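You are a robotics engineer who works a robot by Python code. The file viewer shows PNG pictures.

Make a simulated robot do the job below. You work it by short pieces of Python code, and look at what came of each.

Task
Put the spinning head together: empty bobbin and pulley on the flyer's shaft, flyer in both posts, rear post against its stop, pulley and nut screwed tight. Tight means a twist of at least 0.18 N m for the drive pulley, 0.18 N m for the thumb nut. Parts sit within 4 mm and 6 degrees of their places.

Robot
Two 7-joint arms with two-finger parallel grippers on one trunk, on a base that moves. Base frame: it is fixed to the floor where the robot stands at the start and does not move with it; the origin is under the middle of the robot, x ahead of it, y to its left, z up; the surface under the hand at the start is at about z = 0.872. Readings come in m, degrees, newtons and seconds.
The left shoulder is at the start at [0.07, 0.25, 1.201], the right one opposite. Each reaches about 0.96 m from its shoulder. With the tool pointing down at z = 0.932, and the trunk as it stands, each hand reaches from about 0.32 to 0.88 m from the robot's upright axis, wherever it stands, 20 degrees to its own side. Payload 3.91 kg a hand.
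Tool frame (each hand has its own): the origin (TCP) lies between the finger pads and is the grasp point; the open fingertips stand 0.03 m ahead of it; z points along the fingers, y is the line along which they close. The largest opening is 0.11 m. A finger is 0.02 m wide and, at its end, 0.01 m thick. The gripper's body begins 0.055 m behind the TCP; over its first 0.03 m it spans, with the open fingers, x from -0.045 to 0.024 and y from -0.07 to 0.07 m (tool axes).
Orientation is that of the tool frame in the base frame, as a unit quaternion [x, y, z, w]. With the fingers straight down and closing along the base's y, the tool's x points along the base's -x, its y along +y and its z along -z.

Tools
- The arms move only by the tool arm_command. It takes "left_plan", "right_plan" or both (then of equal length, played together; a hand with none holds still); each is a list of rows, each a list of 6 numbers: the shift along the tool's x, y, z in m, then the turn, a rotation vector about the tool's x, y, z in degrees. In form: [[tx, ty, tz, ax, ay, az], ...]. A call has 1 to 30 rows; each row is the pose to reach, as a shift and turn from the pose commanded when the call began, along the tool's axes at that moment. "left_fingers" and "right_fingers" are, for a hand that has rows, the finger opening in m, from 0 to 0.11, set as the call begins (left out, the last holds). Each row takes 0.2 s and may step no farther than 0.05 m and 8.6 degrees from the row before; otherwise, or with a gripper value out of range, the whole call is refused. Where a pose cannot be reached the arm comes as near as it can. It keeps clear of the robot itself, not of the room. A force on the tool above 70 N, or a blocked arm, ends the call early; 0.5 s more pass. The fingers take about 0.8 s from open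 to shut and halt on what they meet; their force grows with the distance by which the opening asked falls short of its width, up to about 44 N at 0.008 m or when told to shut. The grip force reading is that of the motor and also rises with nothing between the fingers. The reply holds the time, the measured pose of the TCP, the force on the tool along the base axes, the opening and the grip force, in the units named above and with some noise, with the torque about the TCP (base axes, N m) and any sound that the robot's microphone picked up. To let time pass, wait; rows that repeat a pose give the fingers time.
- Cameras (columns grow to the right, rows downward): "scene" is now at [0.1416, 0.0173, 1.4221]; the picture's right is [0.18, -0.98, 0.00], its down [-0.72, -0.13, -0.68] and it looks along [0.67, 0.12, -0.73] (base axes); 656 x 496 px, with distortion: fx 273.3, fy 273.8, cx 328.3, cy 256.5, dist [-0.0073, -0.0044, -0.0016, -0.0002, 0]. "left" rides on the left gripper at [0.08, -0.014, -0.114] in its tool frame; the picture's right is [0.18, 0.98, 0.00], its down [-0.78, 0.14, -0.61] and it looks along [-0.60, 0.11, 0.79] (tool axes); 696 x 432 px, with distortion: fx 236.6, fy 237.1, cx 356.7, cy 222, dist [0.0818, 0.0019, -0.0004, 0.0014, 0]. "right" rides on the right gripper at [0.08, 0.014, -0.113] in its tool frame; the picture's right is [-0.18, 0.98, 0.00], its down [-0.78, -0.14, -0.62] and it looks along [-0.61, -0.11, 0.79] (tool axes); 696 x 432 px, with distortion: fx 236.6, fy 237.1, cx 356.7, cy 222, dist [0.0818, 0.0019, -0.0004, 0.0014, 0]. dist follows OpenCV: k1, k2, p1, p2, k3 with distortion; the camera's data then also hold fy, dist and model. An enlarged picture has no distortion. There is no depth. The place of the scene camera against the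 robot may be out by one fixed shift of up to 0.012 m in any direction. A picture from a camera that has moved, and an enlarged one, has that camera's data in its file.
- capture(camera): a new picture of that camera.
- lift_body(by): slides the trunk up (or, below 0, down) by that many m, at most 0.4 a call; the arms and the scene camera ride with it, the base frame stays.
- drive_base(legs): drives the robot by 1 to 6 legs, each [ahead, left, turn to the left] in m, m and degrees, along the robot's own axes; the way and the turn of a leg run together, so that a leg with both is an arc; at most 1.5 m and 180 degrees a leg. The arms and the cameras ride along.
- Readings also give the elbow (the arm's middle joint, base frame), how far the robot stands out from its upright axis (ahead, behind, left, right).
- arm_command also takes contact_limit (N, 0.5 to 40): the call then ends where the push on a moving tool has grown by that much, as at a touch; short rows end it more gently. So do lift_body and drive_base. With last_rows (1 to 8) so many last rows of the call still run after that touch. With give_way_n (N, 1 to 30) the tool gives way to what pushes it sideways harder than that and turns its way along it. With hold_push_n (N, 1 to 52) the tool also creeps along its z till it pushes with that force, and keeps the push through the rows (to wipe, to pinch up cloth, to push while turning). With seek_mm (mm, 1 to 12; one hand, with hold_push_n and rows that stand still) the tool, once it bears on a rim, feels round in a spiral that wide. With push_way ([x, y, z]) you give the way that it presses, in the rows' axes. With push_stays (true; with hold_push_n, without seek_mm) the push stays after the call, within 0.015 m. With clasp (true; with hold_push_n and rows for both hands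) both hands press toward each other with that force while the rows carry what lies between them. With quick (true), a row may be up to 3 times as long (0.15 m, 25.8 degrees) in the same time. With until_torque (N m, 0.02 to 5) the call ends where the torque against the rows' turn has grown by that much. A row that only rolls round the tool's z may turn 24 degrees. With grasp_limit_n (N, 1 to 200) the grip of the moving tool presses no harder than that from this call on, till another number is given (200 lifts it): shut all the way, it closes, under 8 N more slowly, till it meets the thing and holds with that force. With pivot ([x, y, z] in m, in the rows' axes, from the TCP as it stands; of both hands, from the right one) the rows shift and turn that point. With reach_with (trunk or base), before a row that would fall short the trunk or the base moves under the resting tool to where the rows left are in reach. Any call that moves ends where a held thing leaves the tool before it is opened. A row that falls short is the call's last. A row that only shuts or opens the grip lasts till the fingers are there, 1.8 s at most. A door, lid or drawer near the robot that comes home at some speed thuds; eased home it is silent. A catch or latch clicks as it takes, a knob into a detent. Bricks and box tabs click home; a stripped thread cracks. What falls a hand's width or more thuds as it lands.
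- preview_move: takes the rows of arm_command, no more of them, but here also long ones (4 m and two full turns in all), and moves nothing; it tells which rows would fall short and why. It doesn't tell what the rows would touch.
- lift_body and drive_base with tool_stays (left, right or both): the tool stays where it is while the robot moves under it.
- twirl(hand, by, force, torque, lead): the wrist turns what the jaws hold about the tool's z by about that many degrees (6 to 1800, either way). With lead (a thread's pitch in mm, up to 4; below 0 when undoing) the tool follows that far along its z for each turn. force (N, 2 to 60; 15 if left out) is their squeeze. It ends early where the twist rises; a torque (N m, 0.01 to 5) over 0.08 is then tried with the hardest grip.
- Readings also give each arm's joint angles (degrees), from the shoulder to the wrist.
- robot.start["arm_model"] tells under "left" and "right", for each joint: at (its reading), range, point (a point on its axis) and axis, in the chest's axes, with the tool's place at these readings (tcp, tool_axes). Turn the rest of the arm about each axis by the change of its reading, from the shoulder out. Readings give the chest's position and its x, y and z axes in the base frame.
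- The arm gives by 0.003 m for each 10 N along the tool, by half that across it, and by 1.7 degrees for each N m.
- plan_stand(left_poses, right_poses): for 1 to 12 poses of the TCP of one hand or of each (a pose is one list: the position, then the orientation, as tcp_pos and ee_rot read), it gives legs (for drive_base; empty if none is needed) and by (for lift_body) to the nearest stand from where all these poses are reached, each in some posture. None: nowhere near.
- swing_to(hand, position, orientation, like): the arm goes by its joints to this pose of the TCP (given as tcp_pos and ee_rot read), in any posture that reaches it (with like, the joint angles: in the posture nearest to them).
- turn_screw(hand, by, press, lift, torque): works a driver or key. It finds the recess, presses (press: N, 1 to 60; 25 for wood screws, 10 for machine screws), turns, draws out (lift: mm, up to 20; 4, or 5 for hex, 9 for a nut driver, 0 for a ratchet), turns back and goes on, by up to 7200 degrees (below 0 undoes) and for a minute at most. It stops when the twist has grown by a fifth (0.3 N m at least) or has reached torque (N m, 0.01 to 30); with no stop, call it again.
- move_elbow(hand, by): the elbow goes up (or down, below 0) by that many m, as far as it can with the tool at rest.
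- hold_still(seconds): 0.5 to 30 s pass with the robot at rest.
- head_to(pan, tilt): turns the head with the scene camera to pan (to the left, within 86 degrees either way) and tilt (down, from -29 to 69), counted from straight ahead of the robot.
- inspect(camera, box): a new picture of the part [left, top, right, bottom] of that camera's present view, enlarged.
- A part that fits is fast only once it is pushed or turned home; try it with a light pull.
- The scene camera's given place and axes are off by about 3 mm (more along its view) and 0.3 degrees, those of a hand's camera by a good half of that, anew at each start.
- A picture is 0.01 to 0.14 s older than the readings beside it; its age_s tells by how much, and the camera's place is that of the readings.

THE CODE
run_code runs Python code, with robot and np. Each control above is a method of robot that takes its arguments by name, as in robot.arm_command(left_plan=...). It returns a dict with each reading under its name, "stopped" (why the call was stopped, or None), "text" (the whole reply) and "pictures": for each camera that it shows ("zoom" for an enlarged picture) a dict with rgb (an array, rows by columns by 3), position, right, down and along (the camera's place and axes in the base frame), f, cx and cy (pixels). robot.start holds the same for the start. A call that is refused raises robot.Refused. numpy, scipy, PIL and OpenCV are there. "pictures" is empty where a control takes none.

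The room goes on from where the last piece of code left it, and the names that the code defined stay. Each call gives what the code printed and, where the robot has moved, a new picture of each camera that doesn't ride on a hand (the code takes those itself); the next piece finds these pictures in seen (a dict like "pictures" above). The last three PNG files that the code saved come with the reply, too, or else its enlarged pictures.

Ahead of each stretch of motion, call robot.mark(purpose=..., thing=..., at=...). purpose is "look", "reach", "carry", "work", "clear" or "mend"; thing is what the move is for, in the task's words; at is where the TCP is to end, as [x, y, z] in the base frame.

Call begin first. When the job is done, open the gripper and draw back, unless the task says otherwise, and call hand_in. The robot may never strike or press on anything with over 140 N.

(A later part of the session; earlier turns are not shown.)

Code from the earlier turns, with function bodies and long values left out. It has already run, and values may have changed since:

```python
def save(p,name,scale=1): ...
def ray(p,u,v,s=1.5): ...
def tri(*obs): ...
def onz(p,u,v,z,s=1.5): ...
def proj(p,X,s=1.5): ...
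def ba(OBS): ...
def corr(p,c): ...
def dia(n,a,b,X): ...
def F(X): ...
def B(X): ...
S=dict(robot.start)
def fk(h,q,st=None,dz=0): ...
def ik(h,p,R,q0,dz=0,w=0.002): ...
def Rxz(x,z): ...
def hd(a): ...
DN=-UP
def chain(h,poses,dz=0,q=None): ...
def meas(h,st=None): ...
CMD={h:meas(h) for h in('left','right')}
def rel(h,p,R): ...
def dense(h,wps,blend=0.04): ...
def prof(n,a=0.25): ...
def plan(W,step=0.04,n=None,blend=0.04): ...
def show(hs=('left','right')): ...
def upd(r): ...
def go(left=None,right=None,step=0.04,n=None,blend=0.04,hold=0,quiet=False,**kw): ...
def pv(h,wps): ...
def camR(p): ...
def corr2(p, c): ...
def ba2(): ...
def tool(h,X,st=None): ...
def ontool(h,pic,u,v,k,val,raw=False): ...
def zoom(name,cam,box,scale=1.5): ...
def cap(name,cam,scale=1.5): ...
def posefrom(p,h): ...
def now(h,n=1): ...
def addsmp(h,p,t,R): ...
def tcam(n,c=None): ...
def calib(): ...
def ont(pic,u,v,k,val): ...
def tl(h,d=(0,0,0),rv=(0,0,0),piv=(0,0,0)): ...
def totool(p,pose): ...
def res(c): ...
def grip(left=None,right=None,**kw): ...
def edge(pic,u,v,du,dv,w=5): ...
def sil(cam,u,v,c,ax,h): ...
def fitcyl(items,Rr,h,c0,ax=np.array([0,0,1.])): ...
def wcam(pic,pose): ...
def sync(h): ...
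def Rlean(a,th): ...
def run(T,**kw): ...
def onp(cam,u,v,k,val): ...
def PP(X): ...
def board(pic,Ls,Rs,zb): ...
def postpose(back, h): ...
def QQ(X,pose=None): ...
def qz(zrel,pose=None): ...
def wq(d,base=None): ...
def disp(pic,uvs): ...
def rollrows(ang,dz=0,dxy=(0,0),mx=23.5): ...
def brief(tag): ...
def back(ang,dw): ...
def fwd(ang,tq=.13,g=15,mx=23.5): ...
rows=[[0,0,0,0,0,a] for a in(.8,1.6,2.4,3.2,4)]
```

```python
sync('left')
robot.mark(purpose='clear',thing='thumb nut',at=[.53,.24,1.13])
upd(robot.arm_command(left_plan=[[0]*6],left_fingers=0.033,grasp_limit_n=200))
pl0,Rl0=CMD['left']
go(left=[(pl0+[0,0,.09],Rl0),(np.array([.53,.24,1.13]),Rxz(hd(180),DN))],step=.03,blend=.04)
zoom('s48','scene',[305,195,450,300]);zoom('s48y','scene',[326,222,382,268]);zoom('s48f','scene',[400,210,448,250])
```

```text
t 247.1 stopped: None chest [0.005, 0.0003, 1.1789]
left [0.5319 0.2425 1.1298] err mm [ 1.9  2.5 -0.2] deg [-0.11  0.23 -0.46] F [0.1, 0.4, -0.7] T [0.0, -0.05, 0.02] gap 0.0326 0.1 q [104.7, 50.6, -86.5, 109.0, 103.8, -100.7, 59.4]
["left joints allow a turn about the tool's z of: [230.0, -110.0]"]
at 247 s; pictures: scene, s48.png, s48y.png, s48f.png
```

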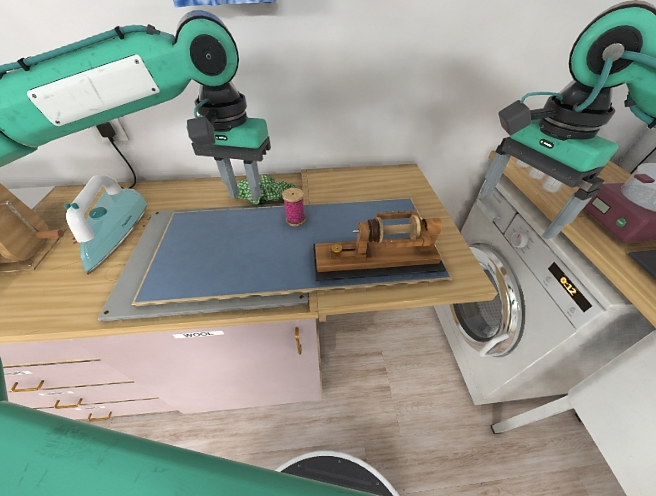

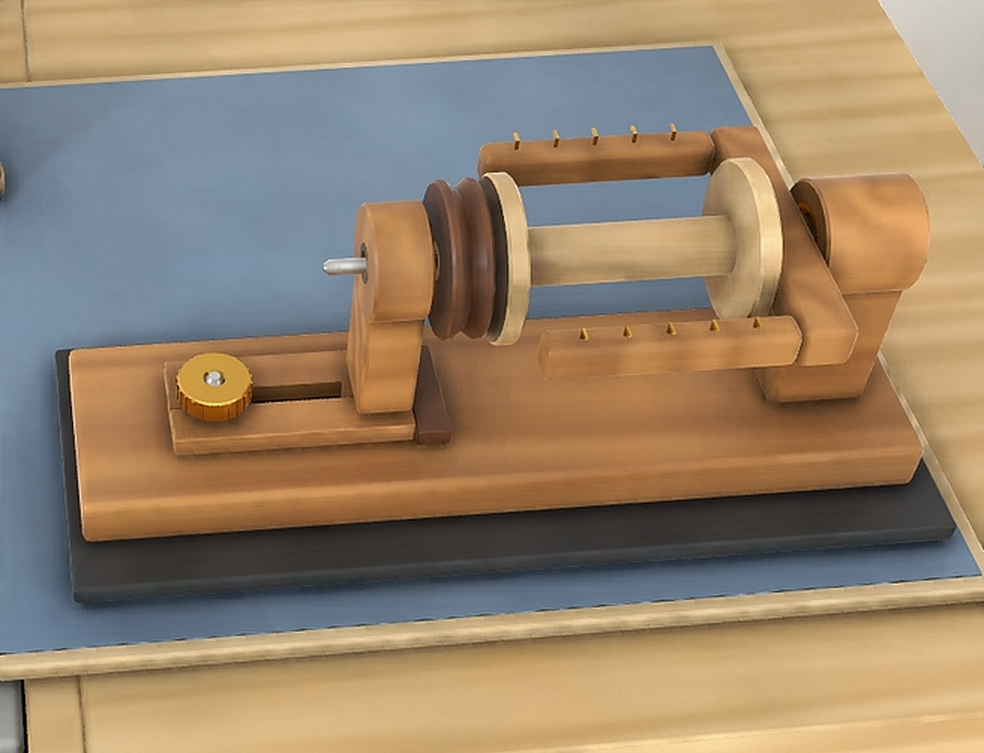

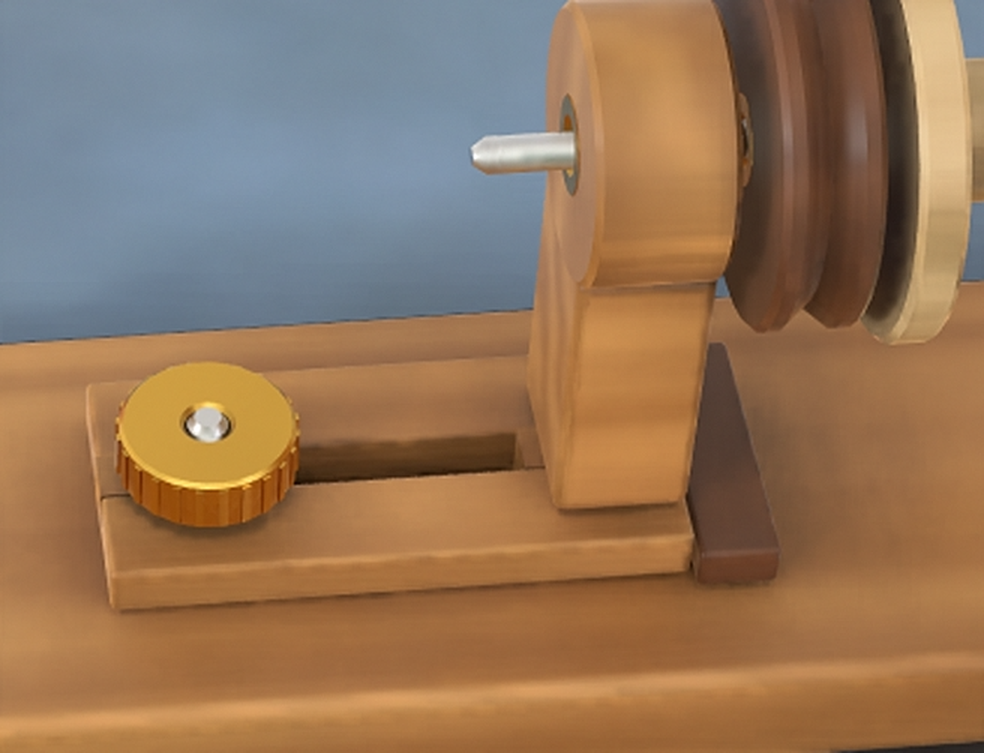

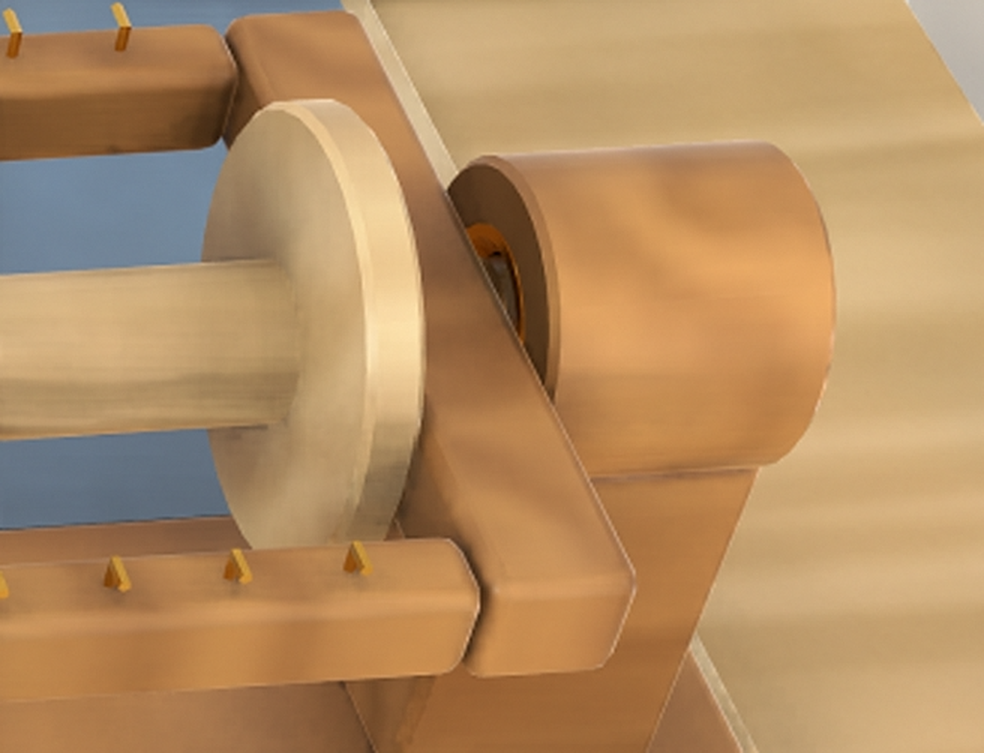

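Request:
hand_in()

```text
Handed in.
```

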